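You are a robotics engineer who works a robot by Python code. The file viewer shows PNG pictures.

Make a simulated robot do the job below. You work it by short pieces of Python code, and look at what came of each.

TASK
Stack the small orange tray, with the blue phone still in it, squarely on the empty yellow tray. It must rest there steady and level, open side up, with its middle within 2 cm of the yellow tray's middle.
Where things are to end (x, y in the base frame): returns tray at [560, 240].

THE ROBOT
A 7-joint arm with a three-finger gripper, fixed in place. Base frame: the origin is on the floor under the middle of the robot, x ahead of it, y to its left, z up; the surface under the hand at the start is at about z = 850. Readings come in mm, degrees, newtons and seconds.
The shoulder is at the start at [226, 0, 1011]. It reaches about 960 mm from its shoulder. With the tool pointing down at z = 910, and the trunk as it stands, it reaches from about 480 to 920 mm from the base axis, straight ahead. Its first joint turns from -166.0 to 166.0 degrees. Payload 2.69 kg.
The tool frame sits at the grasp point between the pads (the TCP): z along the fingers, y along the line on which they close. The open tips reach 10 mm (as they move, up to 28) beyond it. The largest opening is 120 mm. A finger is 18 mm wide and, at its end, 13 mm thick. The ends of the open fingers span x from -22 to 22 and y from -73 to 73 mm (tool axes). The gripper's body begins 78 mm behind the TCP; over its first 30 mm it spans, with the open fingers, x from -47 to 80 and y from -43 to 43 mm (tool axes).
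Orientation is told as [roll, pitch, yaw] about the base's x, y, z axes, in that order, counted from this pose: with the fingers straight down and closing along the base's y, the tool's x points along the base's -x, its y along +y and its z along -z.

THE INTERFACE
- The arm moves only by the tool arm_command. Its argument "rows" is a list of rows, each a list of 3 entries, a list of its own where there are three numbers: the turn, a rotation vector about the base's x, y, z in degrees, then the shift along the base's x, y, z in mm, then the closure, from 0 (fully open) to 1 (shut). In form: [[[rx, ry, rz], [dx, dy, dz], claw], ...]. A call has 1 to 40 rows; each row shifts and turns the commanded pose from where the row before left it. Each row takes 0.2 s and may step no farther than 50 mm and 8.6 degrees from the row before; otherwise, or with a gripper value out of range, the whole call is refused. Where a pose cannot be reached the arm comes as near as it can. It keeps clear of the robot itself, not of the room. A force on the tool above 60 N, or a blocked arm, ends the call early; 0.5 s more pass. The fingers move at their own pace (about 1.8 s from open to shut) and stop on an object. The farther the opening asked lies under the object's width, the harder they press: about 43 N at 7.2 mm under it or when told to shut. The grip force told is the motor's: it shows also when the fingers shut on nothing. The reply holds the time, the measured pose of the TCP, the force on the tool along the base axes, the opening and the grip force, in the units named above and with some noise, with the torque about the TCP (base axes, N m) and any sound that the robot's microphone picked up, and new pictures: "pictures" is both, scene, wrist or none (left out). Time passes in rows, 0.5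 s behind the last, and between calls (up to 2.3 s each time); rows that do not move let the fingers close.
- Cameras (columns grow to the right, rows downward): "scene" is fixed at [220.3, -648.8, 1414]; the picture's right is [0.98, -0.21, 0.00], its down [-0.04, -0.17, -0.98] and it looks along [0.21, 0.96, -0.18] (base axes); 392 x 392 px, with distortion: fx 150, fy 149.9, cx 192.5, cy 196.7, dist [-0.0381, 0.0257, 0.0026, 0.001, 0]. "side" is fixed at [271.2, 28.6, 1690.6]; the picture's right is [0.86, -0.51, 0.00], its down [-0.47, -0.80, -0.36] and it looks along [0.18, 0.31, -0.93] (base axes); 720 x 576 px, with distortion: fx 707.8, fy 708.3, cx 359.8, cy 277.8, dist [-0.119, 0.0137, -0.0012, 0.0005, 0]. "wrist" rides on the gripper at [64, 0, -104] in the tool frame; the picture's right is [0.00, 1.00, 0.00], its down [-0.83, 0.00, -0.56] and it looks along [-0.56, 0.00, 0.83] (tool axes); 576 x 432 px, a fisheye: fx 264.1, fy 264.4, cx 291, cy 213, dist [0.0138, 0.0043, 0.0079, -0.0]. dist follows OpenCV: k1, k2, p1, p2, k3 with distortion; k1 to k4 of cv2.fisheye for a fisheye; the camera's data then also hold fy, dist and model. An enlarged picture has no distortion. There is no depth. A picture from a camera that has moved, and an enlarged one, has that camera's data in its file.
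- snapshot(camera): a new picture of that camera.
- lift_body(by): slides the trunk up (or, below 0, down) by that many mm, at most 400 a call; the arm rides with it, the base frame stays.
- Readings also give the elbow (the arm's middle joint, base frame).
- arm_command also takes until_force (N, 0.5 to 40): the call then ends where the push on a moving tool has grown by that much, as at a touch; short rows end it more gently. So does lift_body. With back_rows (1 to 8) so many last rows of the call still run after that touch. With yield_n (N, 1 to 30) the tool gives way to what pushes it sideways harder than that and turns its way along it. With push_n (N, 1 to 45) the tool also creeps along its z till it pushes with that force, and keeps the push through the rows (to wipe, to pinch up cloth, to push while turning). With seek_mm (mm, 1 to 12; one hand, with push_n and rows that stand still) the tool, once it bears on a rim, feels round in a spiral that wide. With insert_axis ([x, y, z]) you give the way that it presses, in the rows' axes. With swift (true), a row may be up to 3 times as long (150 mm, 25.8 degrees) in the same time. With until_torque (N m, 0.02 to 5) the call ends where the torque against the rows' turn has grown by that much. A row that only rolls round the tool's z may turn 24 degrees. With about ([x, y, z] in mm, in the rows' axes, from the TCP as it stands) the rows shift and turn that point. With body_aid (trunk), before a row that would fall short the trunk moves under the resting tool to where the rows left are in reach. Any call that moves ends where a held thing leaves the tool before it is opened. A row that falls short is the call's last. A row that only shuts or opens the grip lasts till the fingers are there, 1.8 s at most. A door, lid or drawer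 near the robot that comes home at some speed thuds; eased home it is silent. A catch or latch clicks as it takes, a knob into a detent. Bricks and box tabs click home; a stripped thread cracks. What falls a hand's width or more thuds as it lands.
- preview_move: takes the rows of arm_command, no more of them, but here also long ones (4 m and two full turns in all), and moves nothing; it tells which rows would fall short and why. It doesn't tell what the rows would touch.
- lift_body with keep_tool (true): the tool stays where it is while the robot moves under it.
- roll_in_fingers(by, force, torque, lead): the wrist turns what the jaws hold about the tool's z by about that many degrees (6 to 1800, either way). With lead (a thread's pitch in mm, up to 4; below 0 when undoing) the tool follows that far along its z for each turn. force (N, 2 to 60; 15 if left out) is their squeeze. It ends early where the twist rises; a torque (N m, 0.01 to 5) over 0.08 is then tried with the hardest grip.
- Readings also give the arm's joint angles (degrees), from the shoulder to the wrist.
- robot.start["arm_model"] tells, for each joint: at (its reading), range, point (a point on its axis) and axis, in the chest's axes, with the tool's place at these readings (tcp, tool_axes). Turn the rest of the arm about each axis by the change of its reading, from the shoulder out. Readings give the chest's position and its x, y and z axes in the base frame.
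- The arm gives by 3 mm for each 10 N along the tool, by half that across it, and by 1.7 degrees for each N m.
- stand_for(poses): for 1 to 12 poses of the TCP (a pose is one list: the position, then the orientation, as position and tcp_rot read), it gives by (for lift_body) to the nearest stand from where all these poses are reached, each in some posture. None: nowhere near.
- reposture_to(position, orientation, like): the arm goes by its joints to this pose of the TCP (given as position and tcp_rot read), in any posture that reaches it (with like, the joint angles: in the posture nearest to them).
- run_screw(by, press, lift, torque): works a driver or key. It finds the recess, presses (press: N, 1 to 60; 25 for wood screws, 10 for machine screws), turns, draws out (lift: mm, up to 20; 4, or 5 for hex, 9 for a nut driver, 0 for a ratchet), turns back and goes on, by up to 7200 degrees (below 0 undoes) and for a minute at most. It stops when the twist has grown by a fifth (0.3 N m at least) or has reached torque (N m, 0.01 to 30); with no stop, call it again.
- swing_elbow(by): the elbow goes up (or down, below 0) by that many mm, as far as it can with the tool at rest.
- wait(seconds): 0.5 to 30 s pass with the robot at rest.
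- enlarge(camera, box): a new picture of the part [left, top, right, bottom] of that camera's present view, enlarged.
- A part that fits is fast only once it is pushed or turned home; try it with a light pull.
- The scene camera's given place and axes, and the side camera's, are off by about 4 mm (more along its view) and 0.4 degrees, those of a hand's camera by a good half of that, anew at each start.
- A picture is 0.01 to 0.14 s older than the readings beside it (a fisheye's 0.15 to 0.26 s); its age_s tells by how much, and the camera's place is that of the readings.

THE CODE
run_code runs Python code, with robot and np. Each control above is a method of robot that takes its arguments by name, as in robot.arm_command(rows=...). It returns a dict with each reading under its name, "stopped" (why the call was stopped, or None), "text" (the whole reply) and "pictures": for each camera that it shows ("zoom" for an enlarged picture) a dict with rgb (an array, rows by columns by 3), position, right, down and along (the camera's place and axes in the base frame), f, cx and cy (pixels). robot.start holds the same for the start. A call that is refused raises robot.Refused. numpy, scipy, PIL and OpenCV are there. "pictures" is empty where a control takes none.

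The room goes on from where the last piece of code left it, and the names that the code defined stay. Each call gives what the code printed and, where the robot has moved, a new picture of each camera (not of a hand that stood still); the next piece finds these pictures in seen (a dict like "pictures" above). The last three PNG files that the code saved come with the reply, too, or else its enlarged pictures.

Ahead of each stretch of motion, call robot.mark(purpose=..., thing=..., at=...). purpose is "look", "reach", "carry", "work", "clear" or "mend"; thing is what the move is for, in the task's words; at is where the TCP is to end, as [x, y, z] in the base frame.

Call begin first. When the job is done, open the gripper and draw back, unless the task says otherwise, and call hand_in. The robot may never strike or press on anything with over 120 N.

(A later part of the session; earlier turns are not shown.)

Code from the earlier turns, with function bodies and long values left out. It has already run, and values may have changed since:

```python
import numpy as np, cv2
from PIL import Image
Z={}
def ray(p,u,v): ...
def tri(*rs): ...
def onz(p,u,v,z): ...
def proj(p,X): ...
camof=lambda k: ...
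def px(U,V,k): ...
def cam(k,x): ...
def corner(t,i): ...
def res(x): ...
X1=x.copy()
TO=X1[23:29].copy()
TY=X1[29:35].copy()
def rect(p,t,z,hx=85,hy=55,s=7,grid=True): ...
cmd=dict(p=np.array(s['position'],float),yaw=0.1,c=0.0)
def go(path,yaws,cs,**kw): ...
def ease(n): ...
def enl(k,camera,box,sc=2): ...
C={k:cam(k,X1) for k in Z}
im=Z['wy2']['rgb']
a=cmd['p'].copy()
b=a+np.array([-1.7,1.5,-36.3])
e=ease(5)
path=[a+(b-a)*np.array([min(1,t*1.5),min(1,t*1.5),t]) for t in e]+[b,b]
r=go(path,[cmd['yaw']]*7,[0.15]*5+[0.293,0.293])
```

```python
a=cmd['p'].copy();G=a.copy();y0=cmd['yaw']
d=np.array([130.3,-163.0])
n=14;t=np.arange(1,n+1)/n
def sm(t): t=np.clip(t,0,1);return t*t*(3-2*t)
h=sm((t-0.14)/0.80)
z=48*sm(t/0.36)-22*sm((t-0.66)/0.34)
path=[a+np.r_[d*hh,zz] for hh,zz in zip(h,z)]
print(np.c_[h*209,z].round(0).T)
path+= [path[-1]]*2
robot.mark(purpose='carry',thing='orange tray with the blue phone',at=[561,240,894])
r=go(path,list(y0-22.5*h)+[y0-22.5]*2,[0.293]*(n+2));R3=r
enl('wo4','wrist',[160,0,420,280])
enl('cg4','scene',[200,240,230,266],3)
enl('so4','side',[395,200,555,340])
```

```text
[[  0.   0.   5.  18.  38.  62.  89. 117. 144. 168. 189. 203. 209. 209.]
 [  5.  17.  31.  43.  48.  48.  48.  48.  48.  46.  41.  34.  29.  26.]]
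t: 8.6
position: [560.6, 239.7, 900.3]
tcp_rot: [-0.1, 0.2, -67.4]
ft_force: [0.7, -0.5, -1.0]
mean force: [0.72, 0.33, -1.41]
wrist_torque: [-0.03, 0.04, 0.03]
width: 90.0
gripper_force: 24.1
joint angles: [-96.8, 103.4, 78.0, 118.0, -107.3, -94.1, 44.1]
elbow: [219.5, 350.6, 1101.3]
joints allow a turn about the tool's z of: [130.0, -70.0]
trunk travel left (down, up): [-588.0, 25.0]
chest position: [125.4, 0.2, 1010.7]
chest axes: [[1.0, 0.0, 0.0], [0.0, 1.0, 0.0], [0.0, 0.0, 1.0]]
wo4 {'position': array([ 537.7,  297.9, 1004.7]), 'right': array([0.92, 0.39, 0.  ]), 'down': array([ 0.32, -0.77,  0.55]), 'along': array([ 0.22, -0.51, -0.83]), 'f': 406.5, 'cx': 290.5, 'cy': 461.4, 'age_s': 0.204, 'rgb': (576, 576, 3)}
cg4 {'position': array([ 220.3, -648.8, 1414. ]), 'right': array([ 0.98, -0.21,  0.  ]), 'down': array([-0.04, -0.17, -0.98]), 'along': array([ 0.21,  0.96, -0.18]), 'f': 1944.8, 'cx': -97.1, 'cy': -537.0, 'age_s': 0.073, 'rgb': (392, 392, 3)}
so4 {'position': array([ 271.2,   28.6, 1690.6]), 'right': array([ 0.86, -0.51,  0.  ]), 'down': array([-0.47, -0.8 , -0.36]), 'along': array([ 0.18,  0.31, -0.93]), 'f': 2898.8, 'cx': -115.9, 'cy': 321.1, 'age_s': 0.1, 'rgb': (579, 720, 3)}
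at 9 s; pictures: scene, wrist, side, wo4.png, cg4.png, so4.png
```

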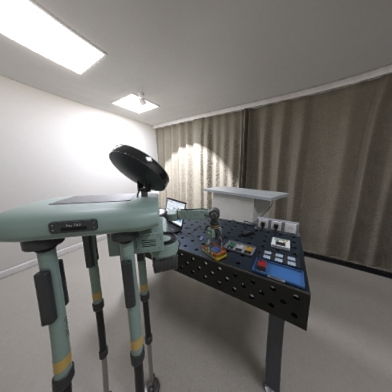

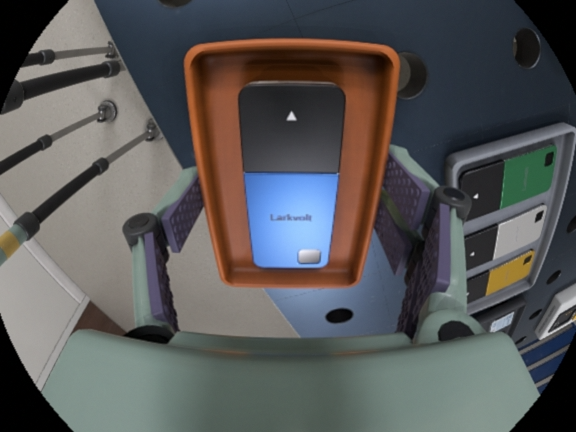

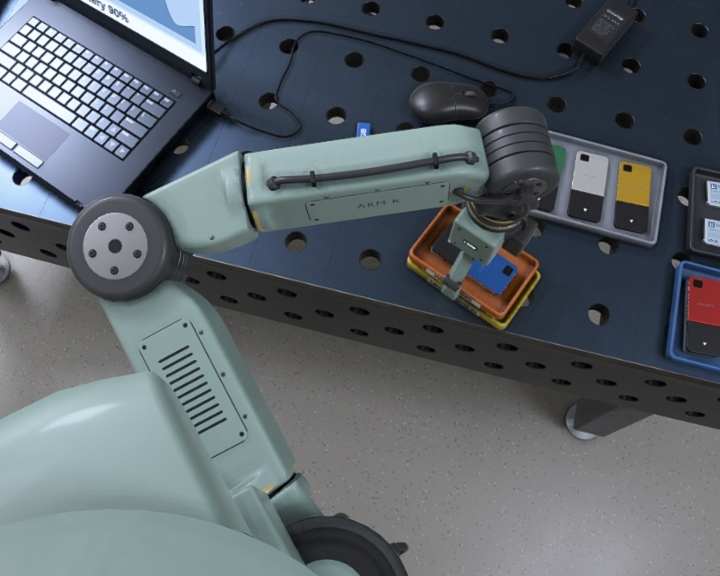

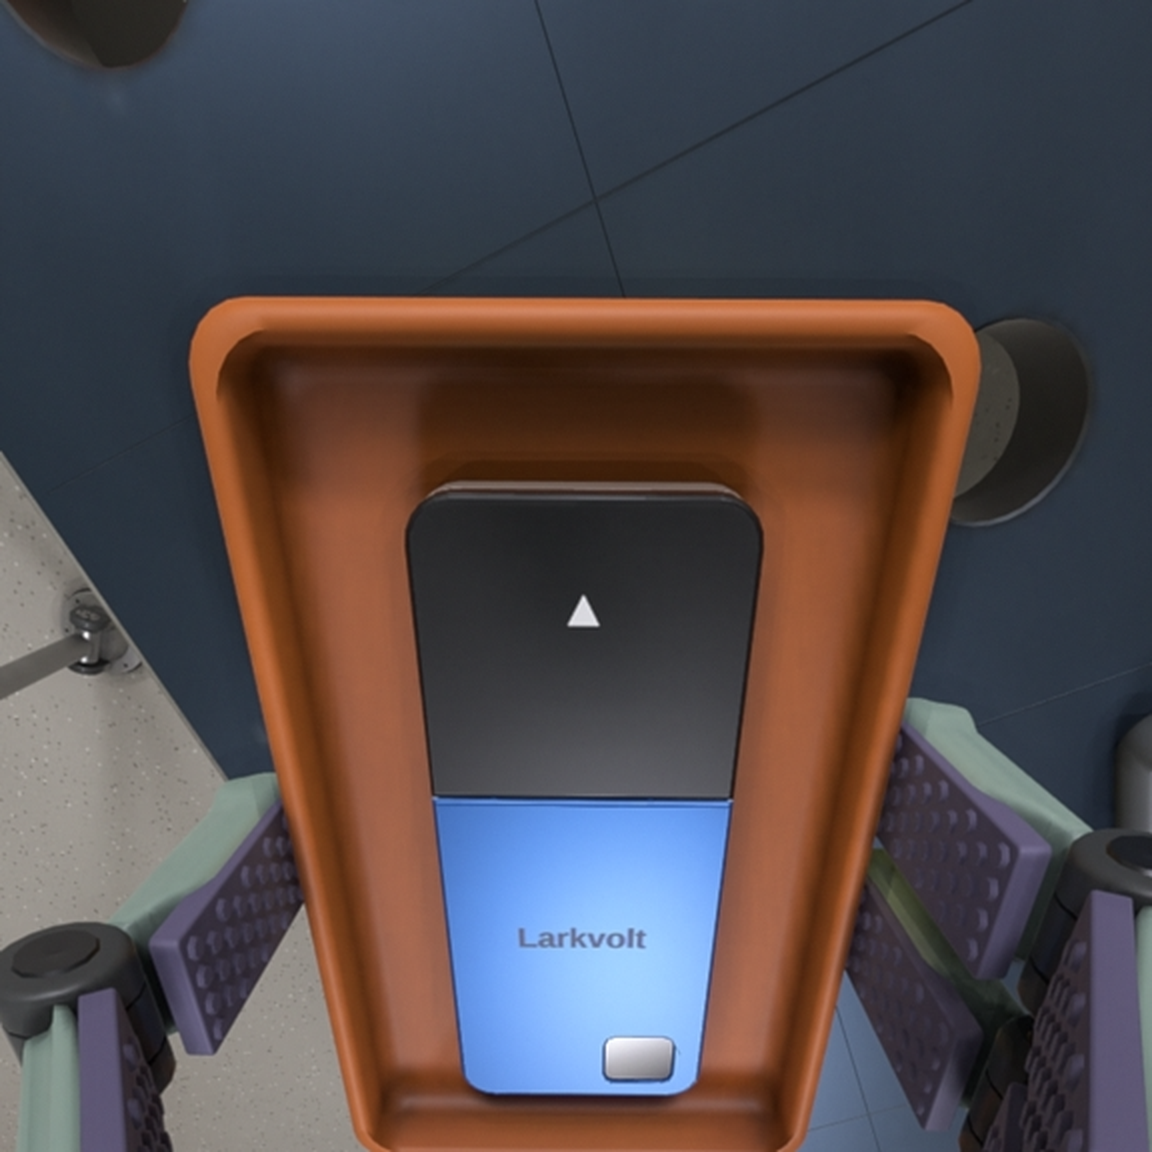

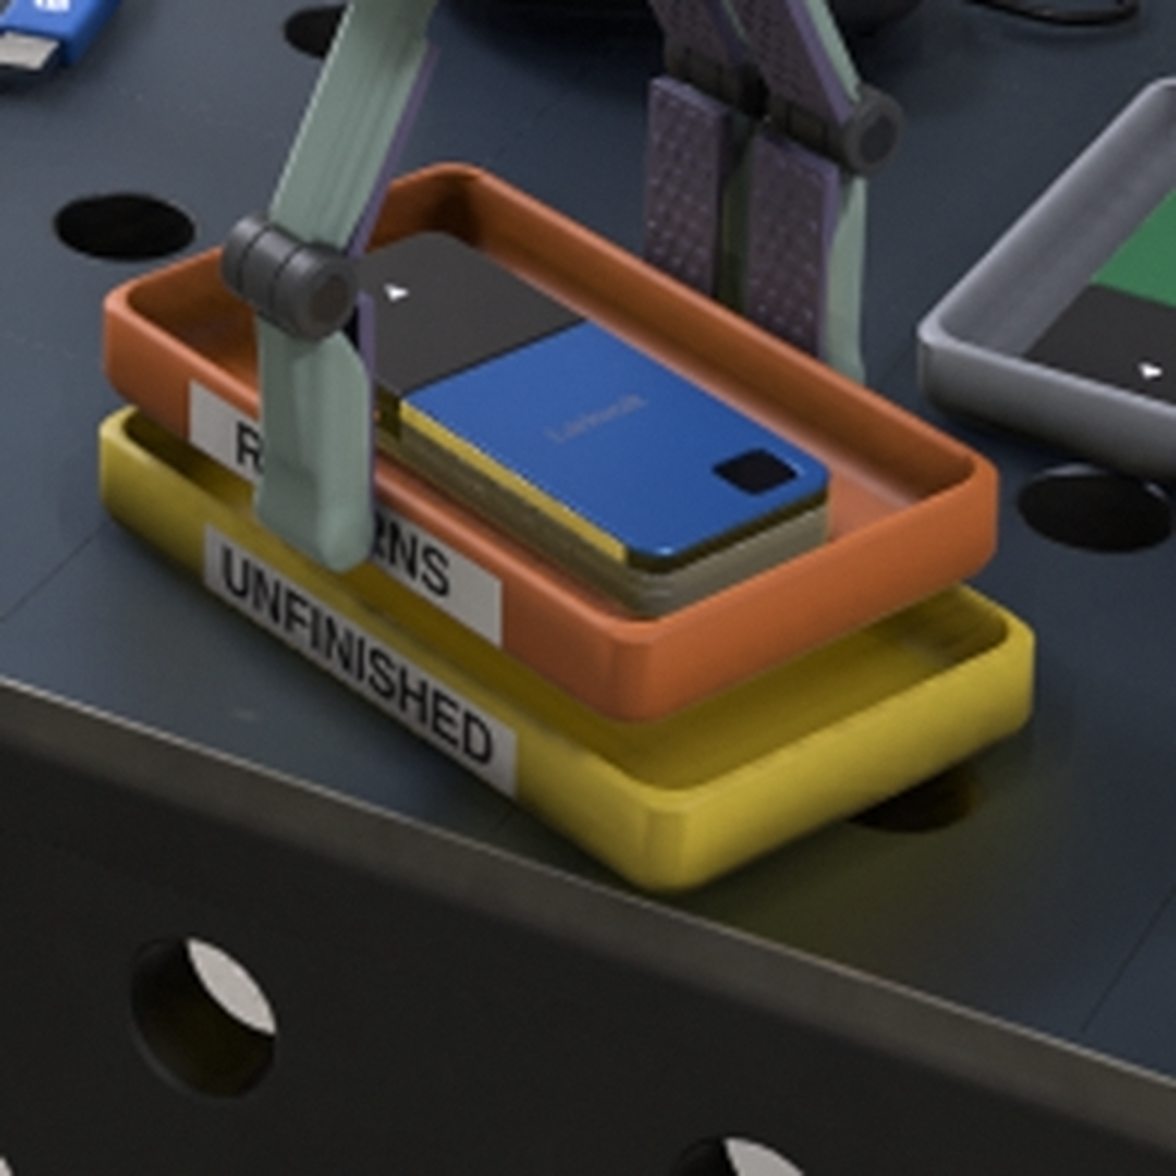

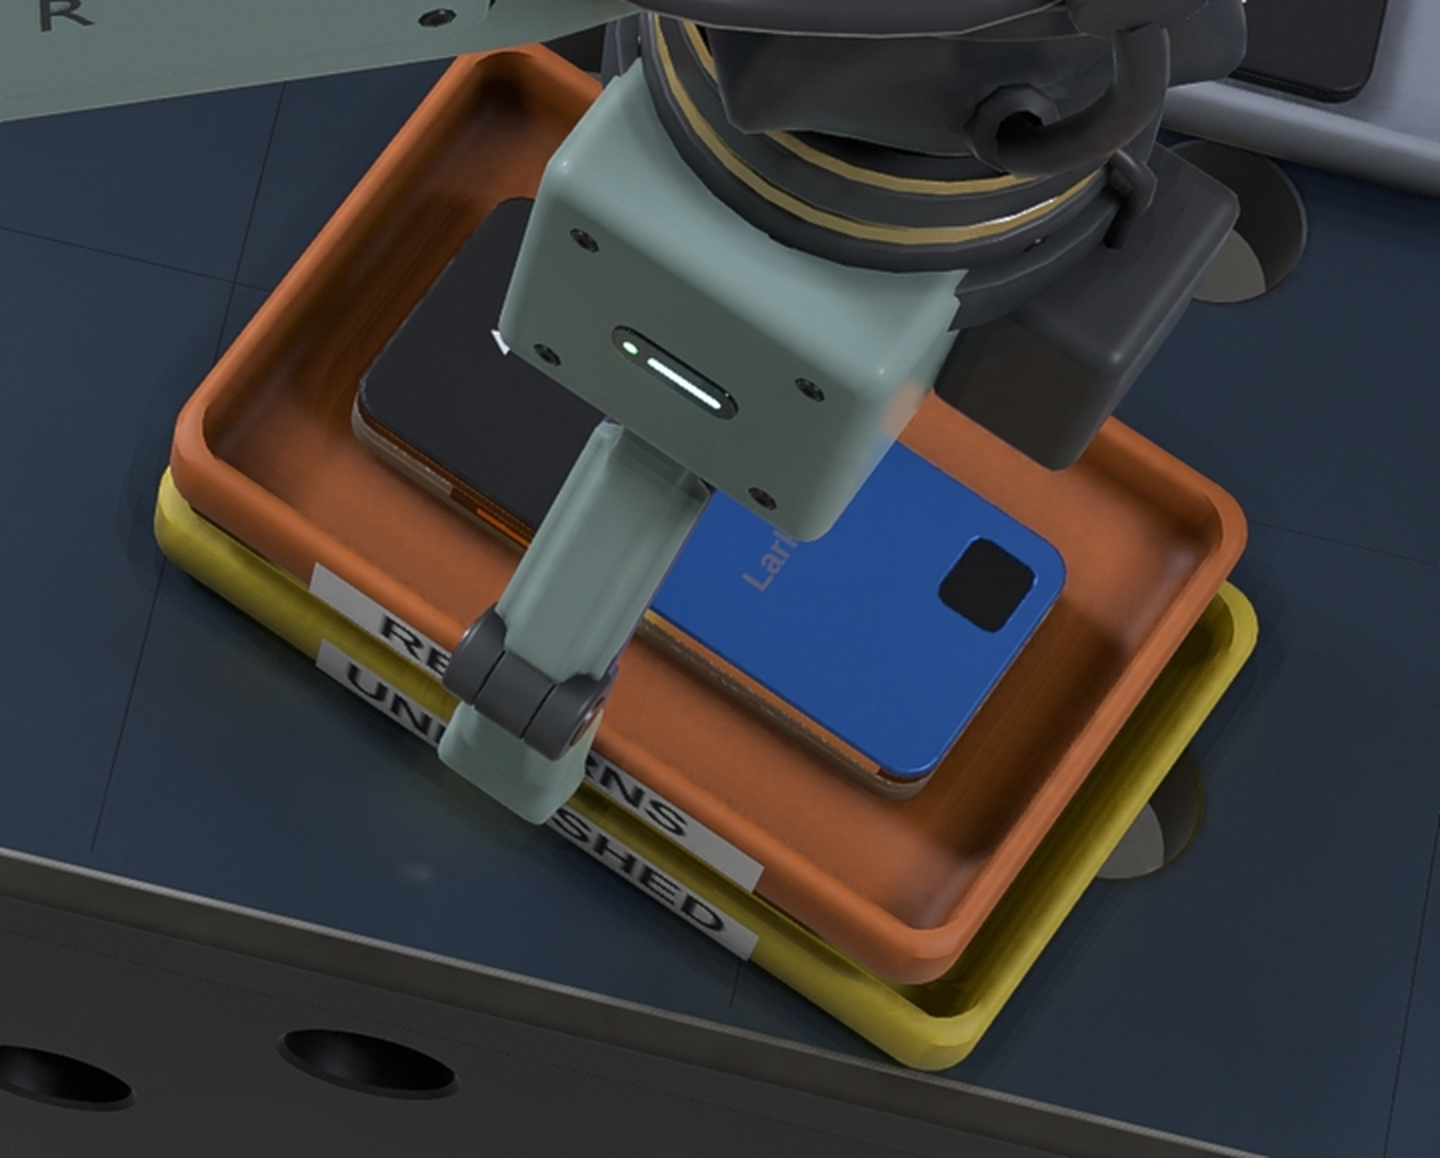

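```python
np.set_printoptions(precision=2,suppress=True)
C={k:cam(k,X1) for k in Z}
TY2=TY.copy();TY2[3]=-67.47
ay=np.radians(TY2[3]);E=np.array([[np.cos(ay),np.sin(ay),0],[-np.sin(ay),np.cos(ay),0],[0,0,1]])
def loc(X):return E@(X-np.array([TY[0],TY[1],0]))
for n,so_,cg_ in [('o',[(316,563),(309,590),(763,867),(753,893)],[(190,380),(190,440),(501,583),(501,648)]),('y',[(322,640),(316,665),(759,937),(749,961)],[(205,523),(205,583),(516,735),(516,797)])]:
    P=[]
    for u,v in zip(so_,cg_):
        X,e=tri(ray(C['so4'],*px(*u,2)),ray(C['cg4'],*px(*v,3)));P.append(loc(X));print(n,loc(X),e)
    print('mean',np.mean(P,0))
X,e=tri(ray(C['so4'],*px(987,583,2)),ray(C['cg4'],*px(755,471,3)));print('cam',loc(X),e)
Image.fromarray(np.vstack([rect(C['so4'],TY2,893.2),rect(C['sy2'],TY2,868)])).save('ro.png')
Image.fromarray(np.vstack([rect(C['cg4'],TY2,893.2),rect(C['cy'],TY2,868)])).save('rc.png')
```

```text
o [-43.54 -45.47 890.45] [0.1, 0.1]
o [-43.64 -45.31 878.93] [0.0, 0.0]
o [ 35.88 -45.05 889.92] [0.0, 0.0]
o [ 36.26 -45.05 878.46] [0.1, 0.1]
mean [ -3.76 -45.22 884.44]
y [-39.37 -45.52 865.11] [0.1, 0.1]
y [-39.44 -45.27 853.53] [0.1, 0.1]
y [ 40.13 -45.09 864.71] [0.0, 0.0]
y [ 40.49 -45.16 853.72] [0.0, 0.0]
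mean [  0.45 -45.26 859.27]
cam [ 37.98  11.06 892.23] [0.1, 0.1]
at 9 s; pictures: ro.png, rc.png
```

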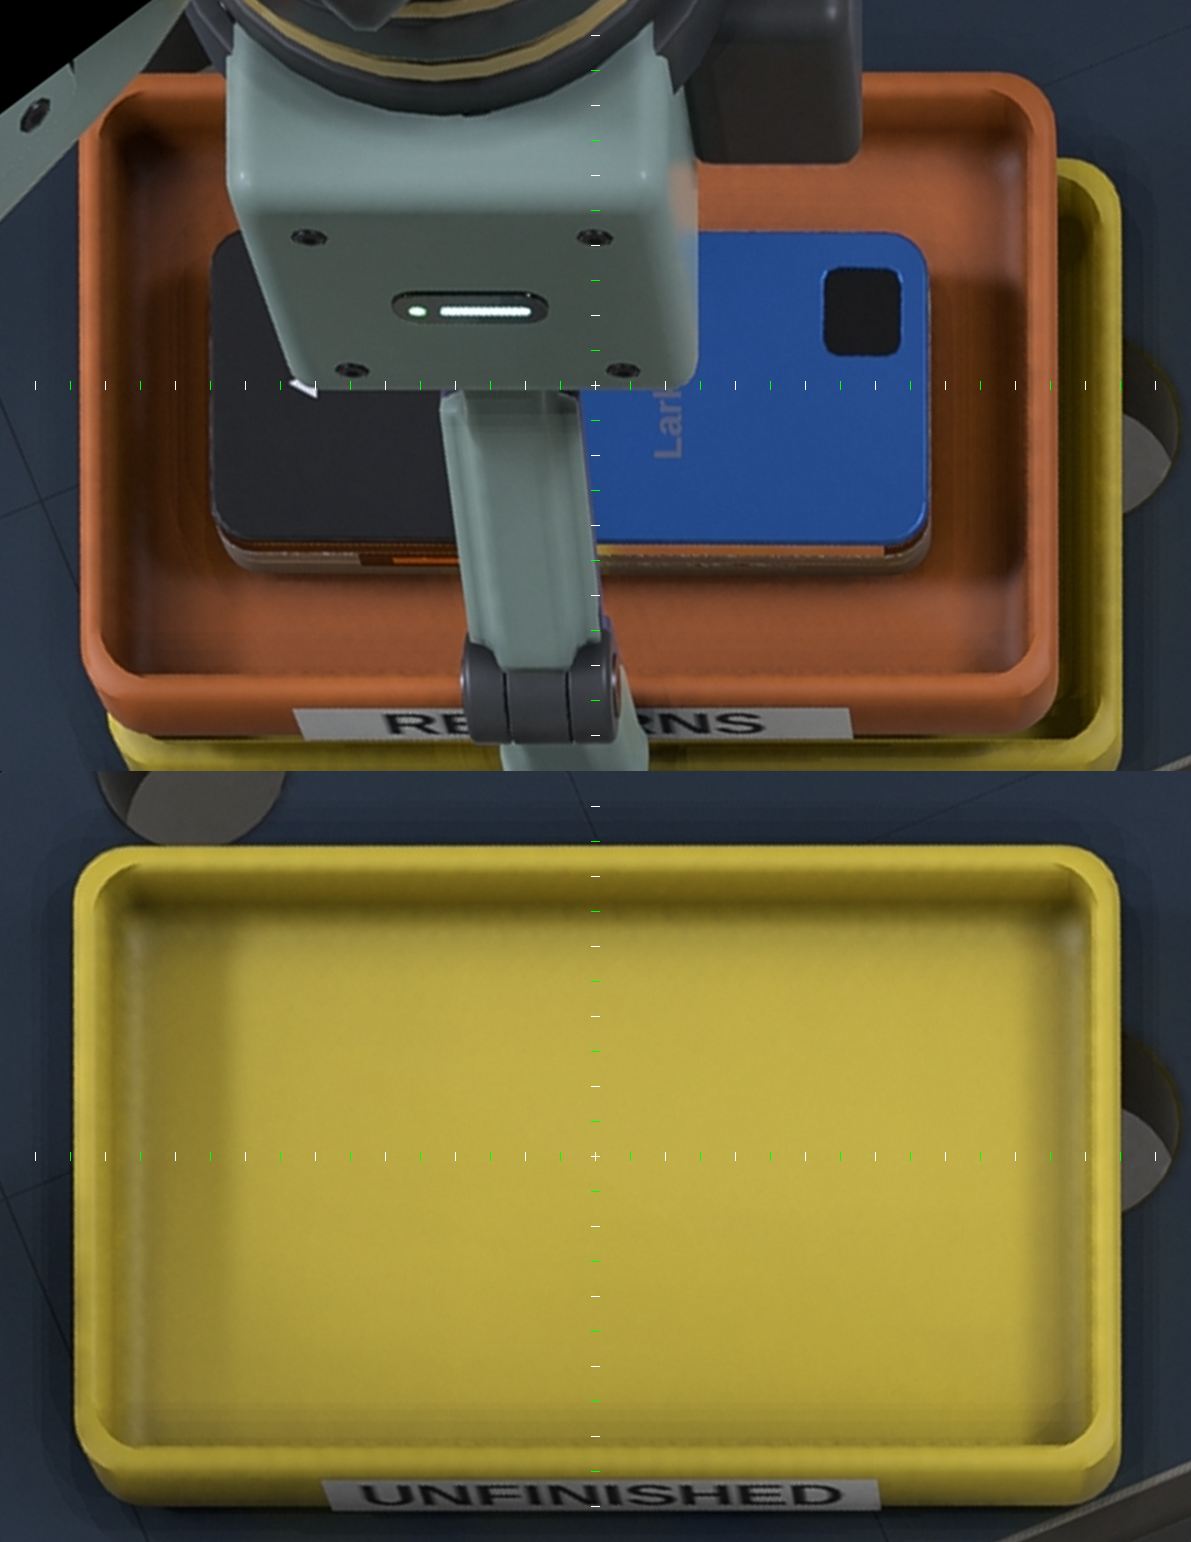

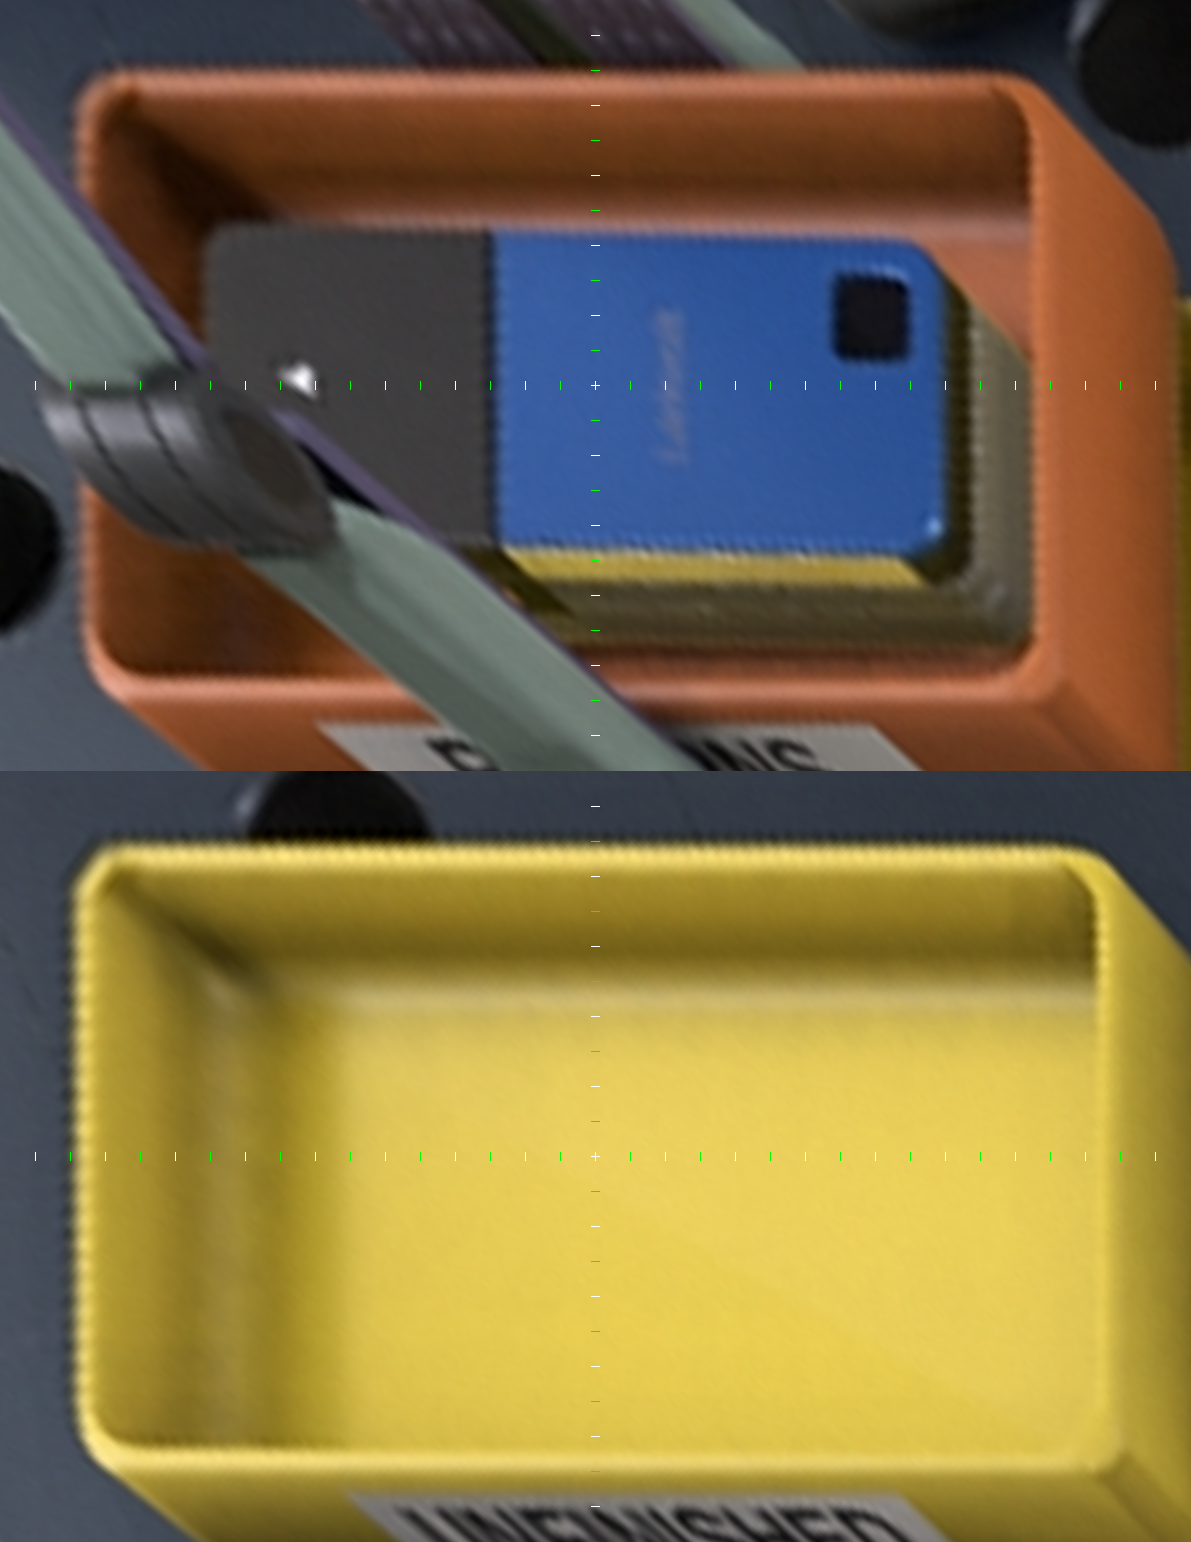

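```python
a=cmd['p'].copy()
dz=np.cumsum([2,2,1.5,1.2,1.0,0.6,0,0])
robot.mark(purpose='carry',thing='orange tray with the blue phone',at=[561,240,893])
r=go([a-[0,0,v] for v in dz],[cmd['yaw']]*len(dz),[0.293]*len(dz),until_force=4);R4=r
print(r['stopped'])
enl('cg5','scene',[200,240,230,266],3)
enl('so5','side',[395,200,555,340])
```

```text
t: 10.4
position: [562.0, 239.6, 893.8]
tcp_rot: [-0.1, 0.2, -67.4]
ft_force: [-0.7, 0.4, -1.8]
mean force: [-0.23, -0.07, -1.67]
wrist_torque: [-0.02, -0.02, 0.03]
width: 90.0
gripper_force: 24.4
joint angles: [-96.6, 102.8, 78.8, 118.2, -106.5, -93.6, 43.9]
elbow: [219.4, 351.1, 1099.0]
joints allow a turn about the tool's z of: [130.0, -70.0]
trunk travel left (down, up): [-588.0, 25.0]
chest position: [125.4, 0.2, 1010.7]
chest axes: [[1.0, 0.0, -0.0001], [0.0, 1.0, 0.0], [0.0001, 0.0, 1.0]]
None
cg5 {'position': array([ 220.3, -648.8, 1414. ]), 'right': array([ 0.98, -0.21,  0.  ]), 'down': array([-0.04, -0.17, -0.98]), 'along': array([ 0.21,  0.96, -0.18]), 'f': 1944.8, 'cx': -97.1, 'cy': -537.0, 'age_s': 0.067, 'rgb': (392, 392, 3)}
so5 {'position': array([ 271.2,   28.6, 1690.6]), 'right': array([ 0.86, -0.51,  0.  ]), 'down': array([-0.47, -0.8 , -0.36]), 'along': array([ 0.18,  0.31, -0.93]), 'f': 2898.8, 'cx': -115.9, 'cy': 321.1, 'age_s': 0.094, 'rgb': (579, 720, 3)}
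at 10 s; pictures: scene, wrist, side, cg5.png, so5.png
```

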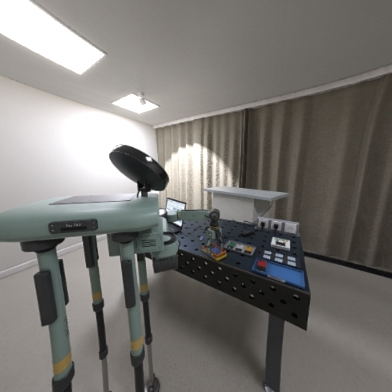

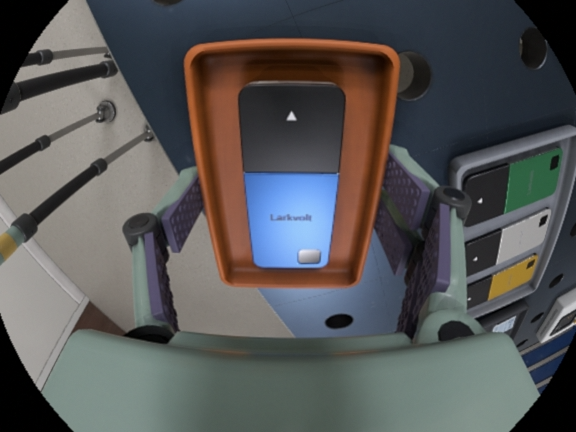

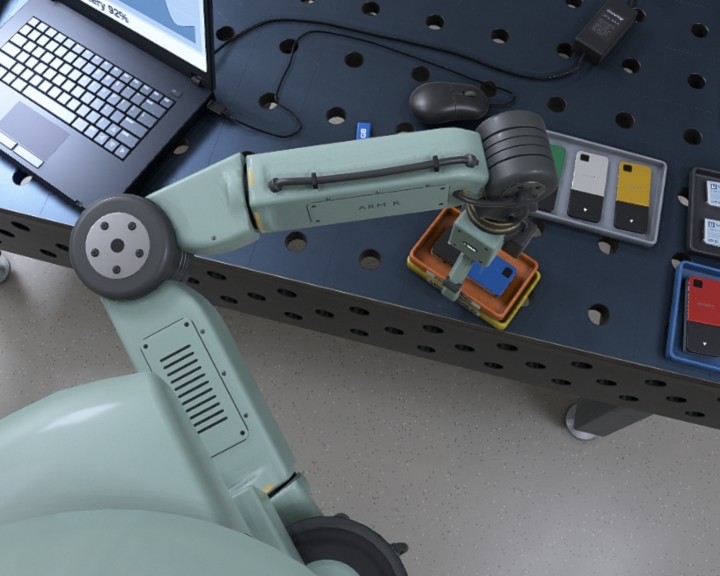

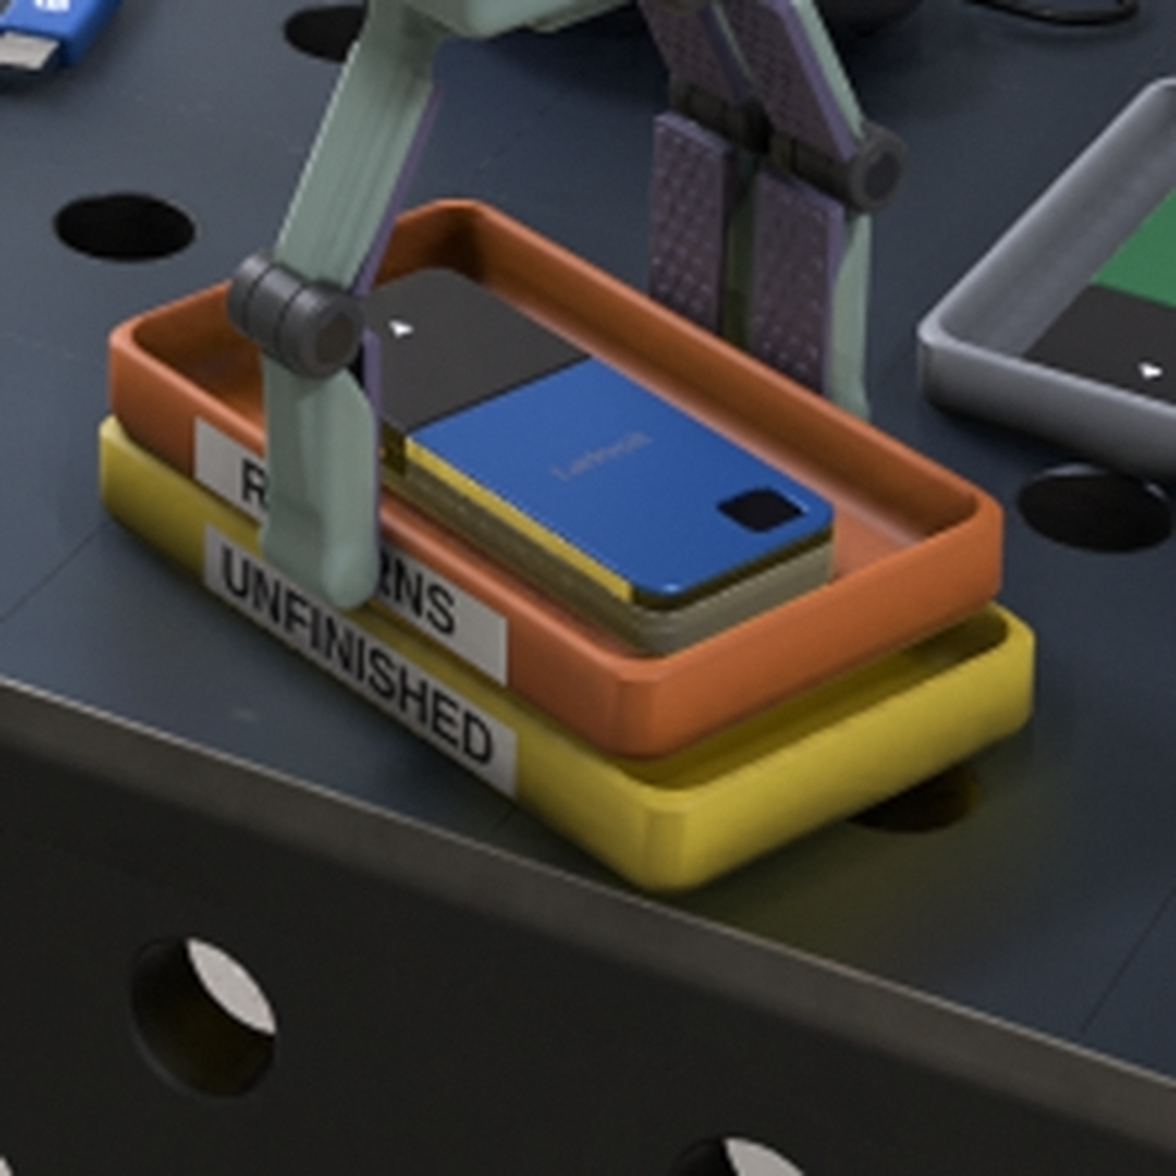

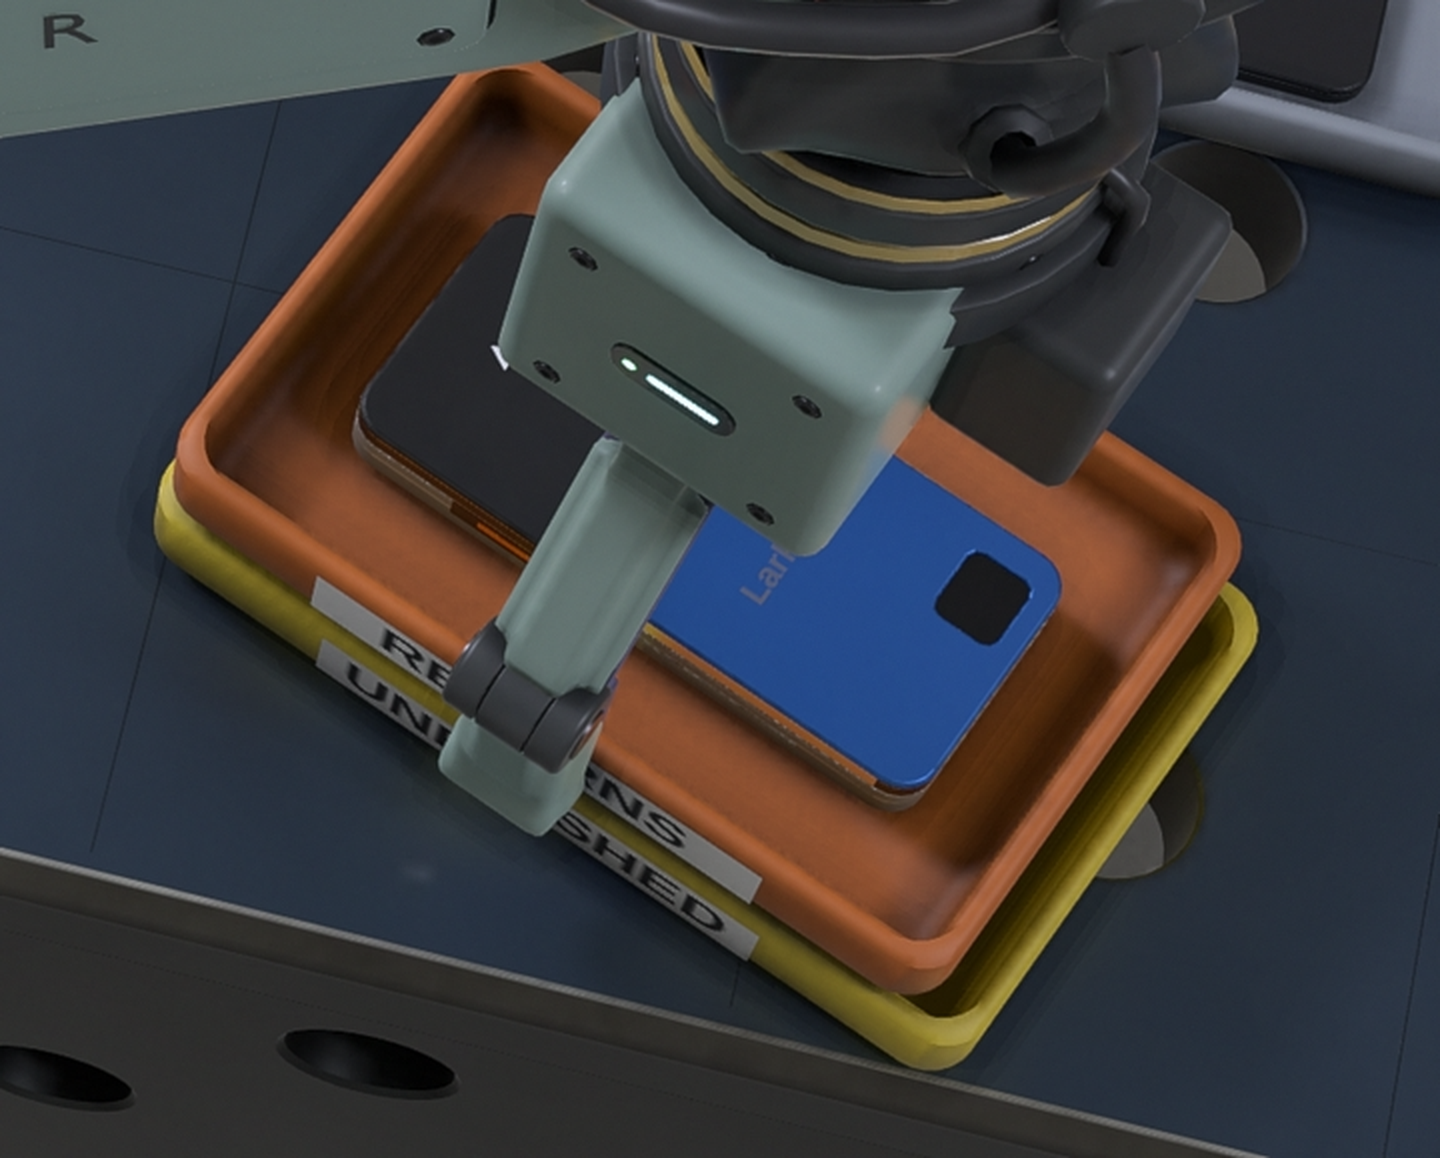

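```python
C={k:cam(k,X1) for k in Z}
P=[]
for u,v in zip([(317,575),(310,603),(761,877),(751,904)],[(195,416),(195,476),(506,619),(506,684)]):
    X,e=tri(ray(C['so5'],*px(*u,2)),ray(C['cg5'],*px(*v,3)));P.append(loc(X));print(loc(X),e)
print('mean',np.mean(P,0),'offset',np.mean(P,0)-[0.45,-45.26,859.27])
X,e=tri(ray(C['so5'],*px(982,597,2)),ray(C['cg5'],*px(760,509,3)));print('cam',loc(X),e)
print(Z['wo4']['position'],seen['wrist']['position'])
```

```text
[-43.44 -44.3  883.28] [0.1, 0.1]
[-43.38 -44.31 871.85] [0.0, 0.0]
[ 36.12 -44.   883.22] [0.1, 0.1]
[ 36.64 -44.17 871.84] [0.1, 0.1]
mean [ -3.52 -44.19 877.55] offset [-3.97  1.07 18.28]
cam [ 38.27  12.06 885.  ] [0.0, 0.0]
[ 537.7  297.9 1004.7] [539.2 298.2 998. ]
at 10 s; pictures: none, as the robot has not moved
```

```python
a=cmd['p'].copy();l=-0.9*E[1]
path=[a+l,a+l-[0,0,0.6],a+l-[0,0,1.3],a+l-[0,0,1.3],a+l-[0,0,1.3]]
r=go(path,[cmd['yaw']]*5,[0.293]*5,until_force=5);R5=r
print(r['stopped'])
enl('cg6','scene',[200,240,230,266],3)
enl('so6','side',[395,200,555,340])
```

```text
t: 11.6
position: [560.3, 241.6, 894.6]
tcp_rot: [0.0, 0.2, -67.3]
ft_force: [0.1, -0.2, -0.4]
mean force: [0.4, 0.09, -0.15]
wrist_torque: [-0.04, 0.02, -0.01]
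width: 90.0
gripper_force: 24.7
joint angles: [-96.9, 102.7, 78.7, 118.4, -106.5, -93.7, 44.0]
elbow: [219.4, 351.1, 1094.0]
joints allow a turn about the tool's z of: [130.0, -70.0]
trunk travel left (down, up): [-588.0, 25.0]
chest position: [125.4, 0.2, 1010.7]
chest axes: [[1.0, 0.0, 0.0], [0.0, 1.0, 0.0], [0.0, 0.0, 1.0]]
None
cg6 {'position': array([ 220.3, -648.8, 1414. ]), 'right': array([ 0.98, -0.21,  0.  ]), 'down': array([-0.04, -0.17, -0.98]), 'along': array([ 0.21,  0.96, -0.18]), 'f': 1944.8, 'cx': -97.1, 'cy': -537.0, 'age_s': 0.063, 'rgb': (392, 392, 3)}
so6 {'position': array([ 271.2,   28.6, 1690.6]), 'right': array([ 0.86, -0.51,  0.  ]), 'down': array([-0.47, -0.8 , -0.36]), 'along': array([ 0.18,  0.31, -0.93]), 'f': 2898.8, 'cx': -115.9, 'cy': 321.1, 'age_s': 0.09, 'rgb': (579, 720, 3)}
at 12 s; pictures: scene, wrist, side, cg6.png, so6.png
```

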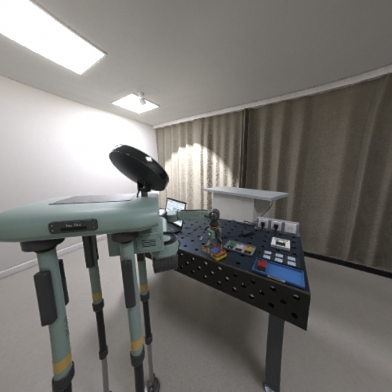

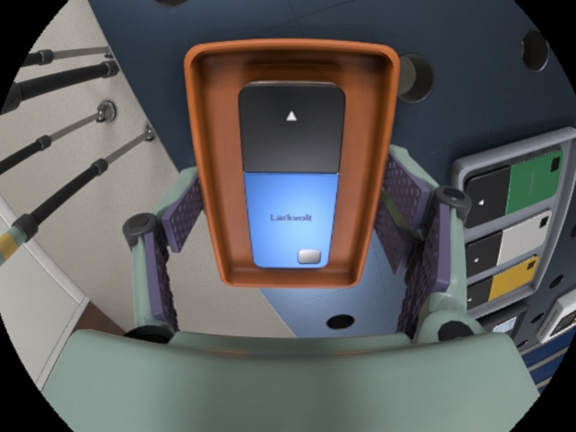

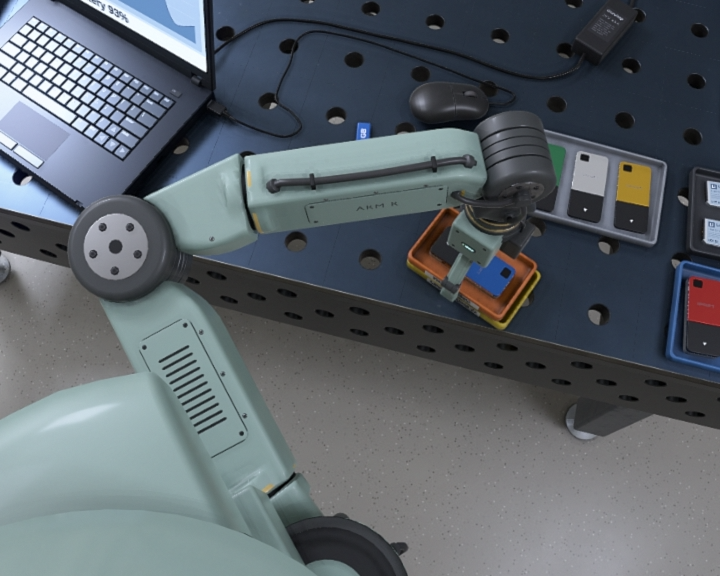

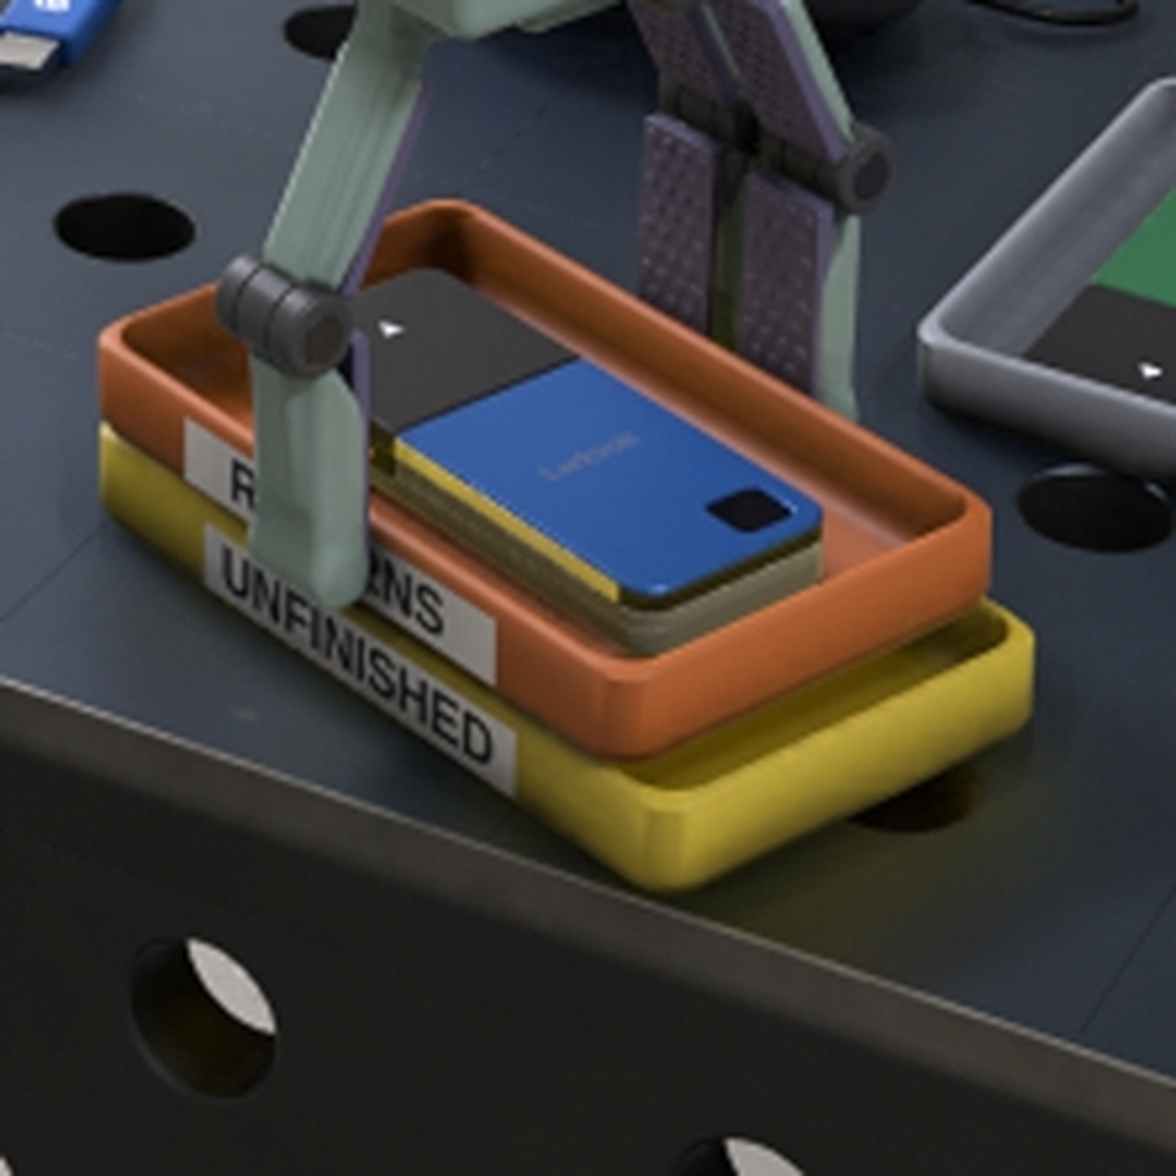

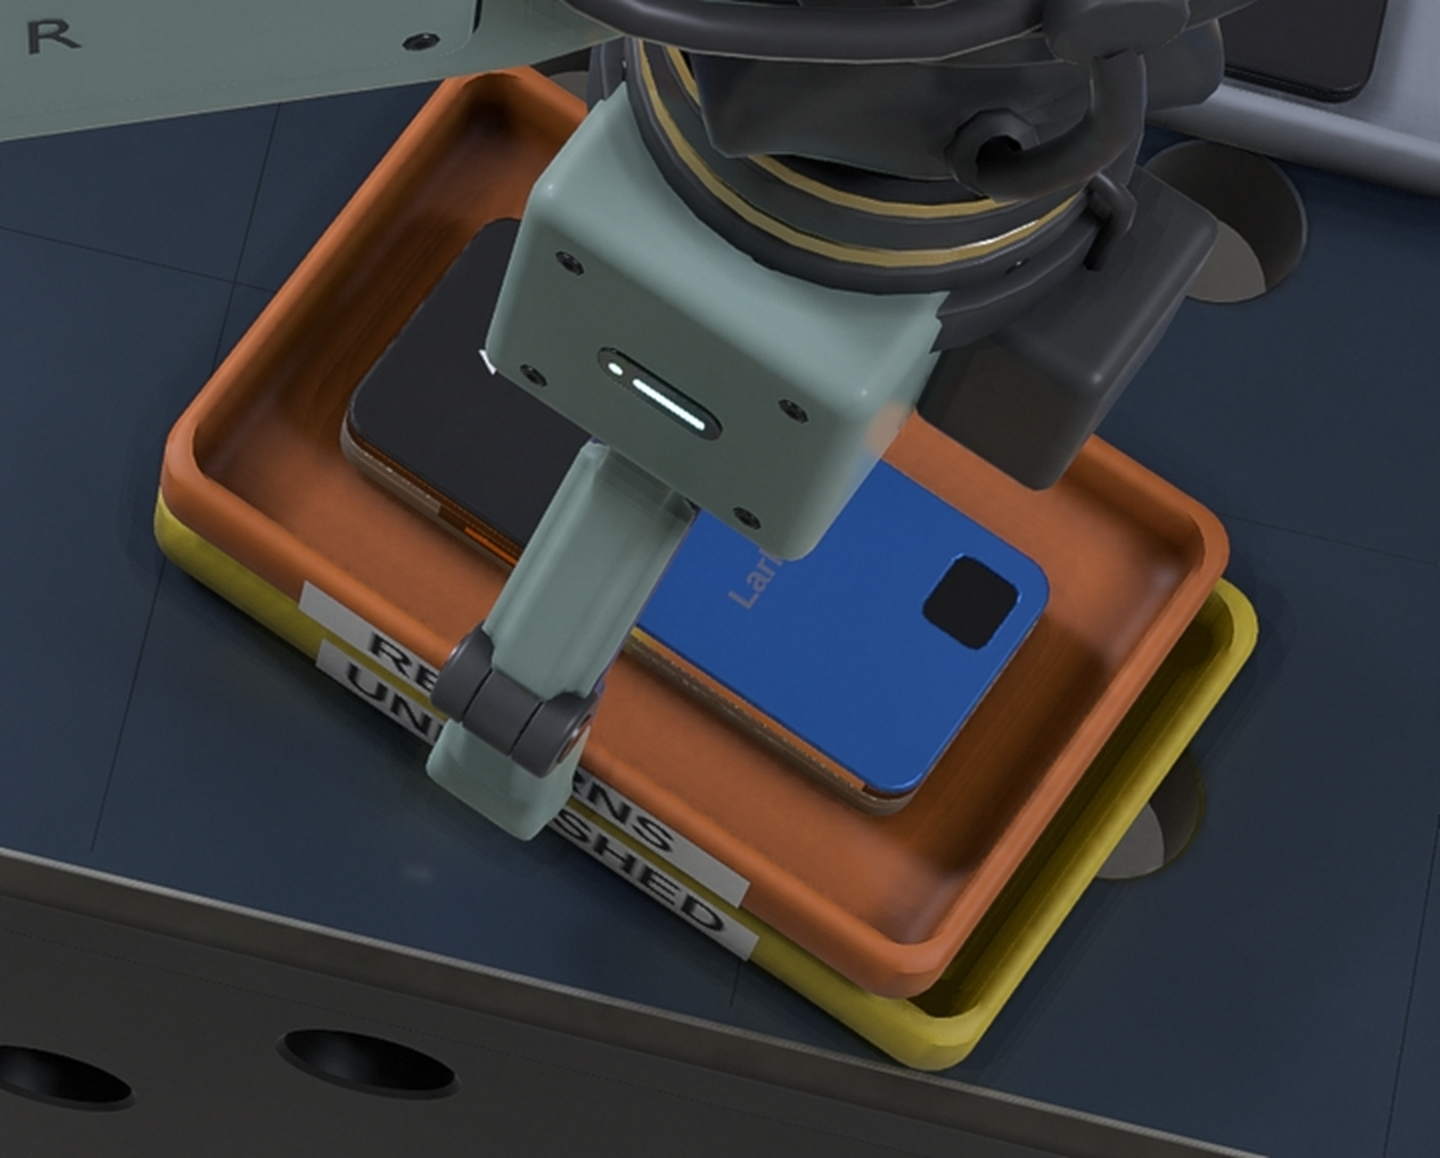

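```python
C={k:cam(k,X1) for k in Z}
P=[]
for u,v in zip([(305,581),(298,608),(749,882),(739,908)],[(185,417),(185,477),(496,621),(496,686)]):
    X,e=tri(ray(C['so6'],*px(*u,2)),ray(C['cg6'],*px(*v,3)));P.append(loc(X))
off=np.mean(P,0)-[0.45,-45.26,859.27];print('offset',off)
if abs(off[1])<1.2 and abs(off[2]-18)<0.8:
    a=cmd['p'].copy()
    robot.mark(purpose='clear',thing='orange tray',at=[561,240,1013])
    e=ease(8)
    path=[a,a]+[a+[0,0,120*t] for t in e]
    r=go(path,[cmd['yaw']]*10,[0.22,0.12,0.06]+[0]*7);R6=r
    enl('wo7','wrist',[200,30,385,230])
    enl('cg7','scene',[200,240,230,266],3)
    enl('so7','side',[395,200,555,340])
```

```text
offset [-4.91 -0.49 18.05]
t: 14.7
position: [561.4, 241.1, 1011.2]
tcp_rot: [-0.2, 0.2, -67.4]
ft_force: [-1.1, -0.9, -0.1]
wrist_torque: [-0.01, -0.01, -0.01]
width: 119.8
gripper_force: 0.2
joint angles: [-95.9, 111.1, 67.7, 109.0, -117.9, -102.8, 46.9]
elbow: [223.8, 331.1, 1152.6]
joints allow a turn about the tool's z of: [130.0, 0.0]
trunk travel left (down, up): [-588.0, 25.0]
chest position: [125.3, 0.2, 1010.8]
chest axes: [[1.0, 0.0, 0.0001], [0.0, 1.0, 0.0001], [-0.0001, -0.0001, 1.0]]
wo7 {'position': array([ 536.9,  297.9, 1115.3]), 'right': array([ 0.92,  0.39, -0.  ]), 'down': array([ 0.33, -0.77,  0.55]), 'along': array([ 0.21, -0.51, -0.83]), 'f': 620.2, 'cx': 282.9, 'cy': 534.2, 'age_s': 0.233, 'rgb': (576, 576, 3)}
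cg7 {'position': array([ 220.3, -648.8, 1414. ]), 'right': array([ 0.98, -0.21,  0.  ]), 'down': array([-0.04, -0.17, -0.98]), 'along': array([ 0.21,  0.96, -0.18]), 'f': 1944.8, 'cx': -97.1, 'cy': -537.0, 'age_s': 0.103, 'rgb': (392, 392, 3)}
so7 {'position': array([ 271.2,   28.6, 1690.6]), 'right': array([ 0.86, -0.51,  0.  ]), 'down': array([-0.47, -0.8 , -0.36]), 'along': array([ 0.18,  0.31, -0.93]), 'f': 2898.8, 'cx': -115.9, 'cy': 321.1, 'age_s': 0.063, 'rgb': (579, 720, 3)}
at 15 s; pictures: scene, wrist, side, wo7.png, cg7.png, so7.png
```

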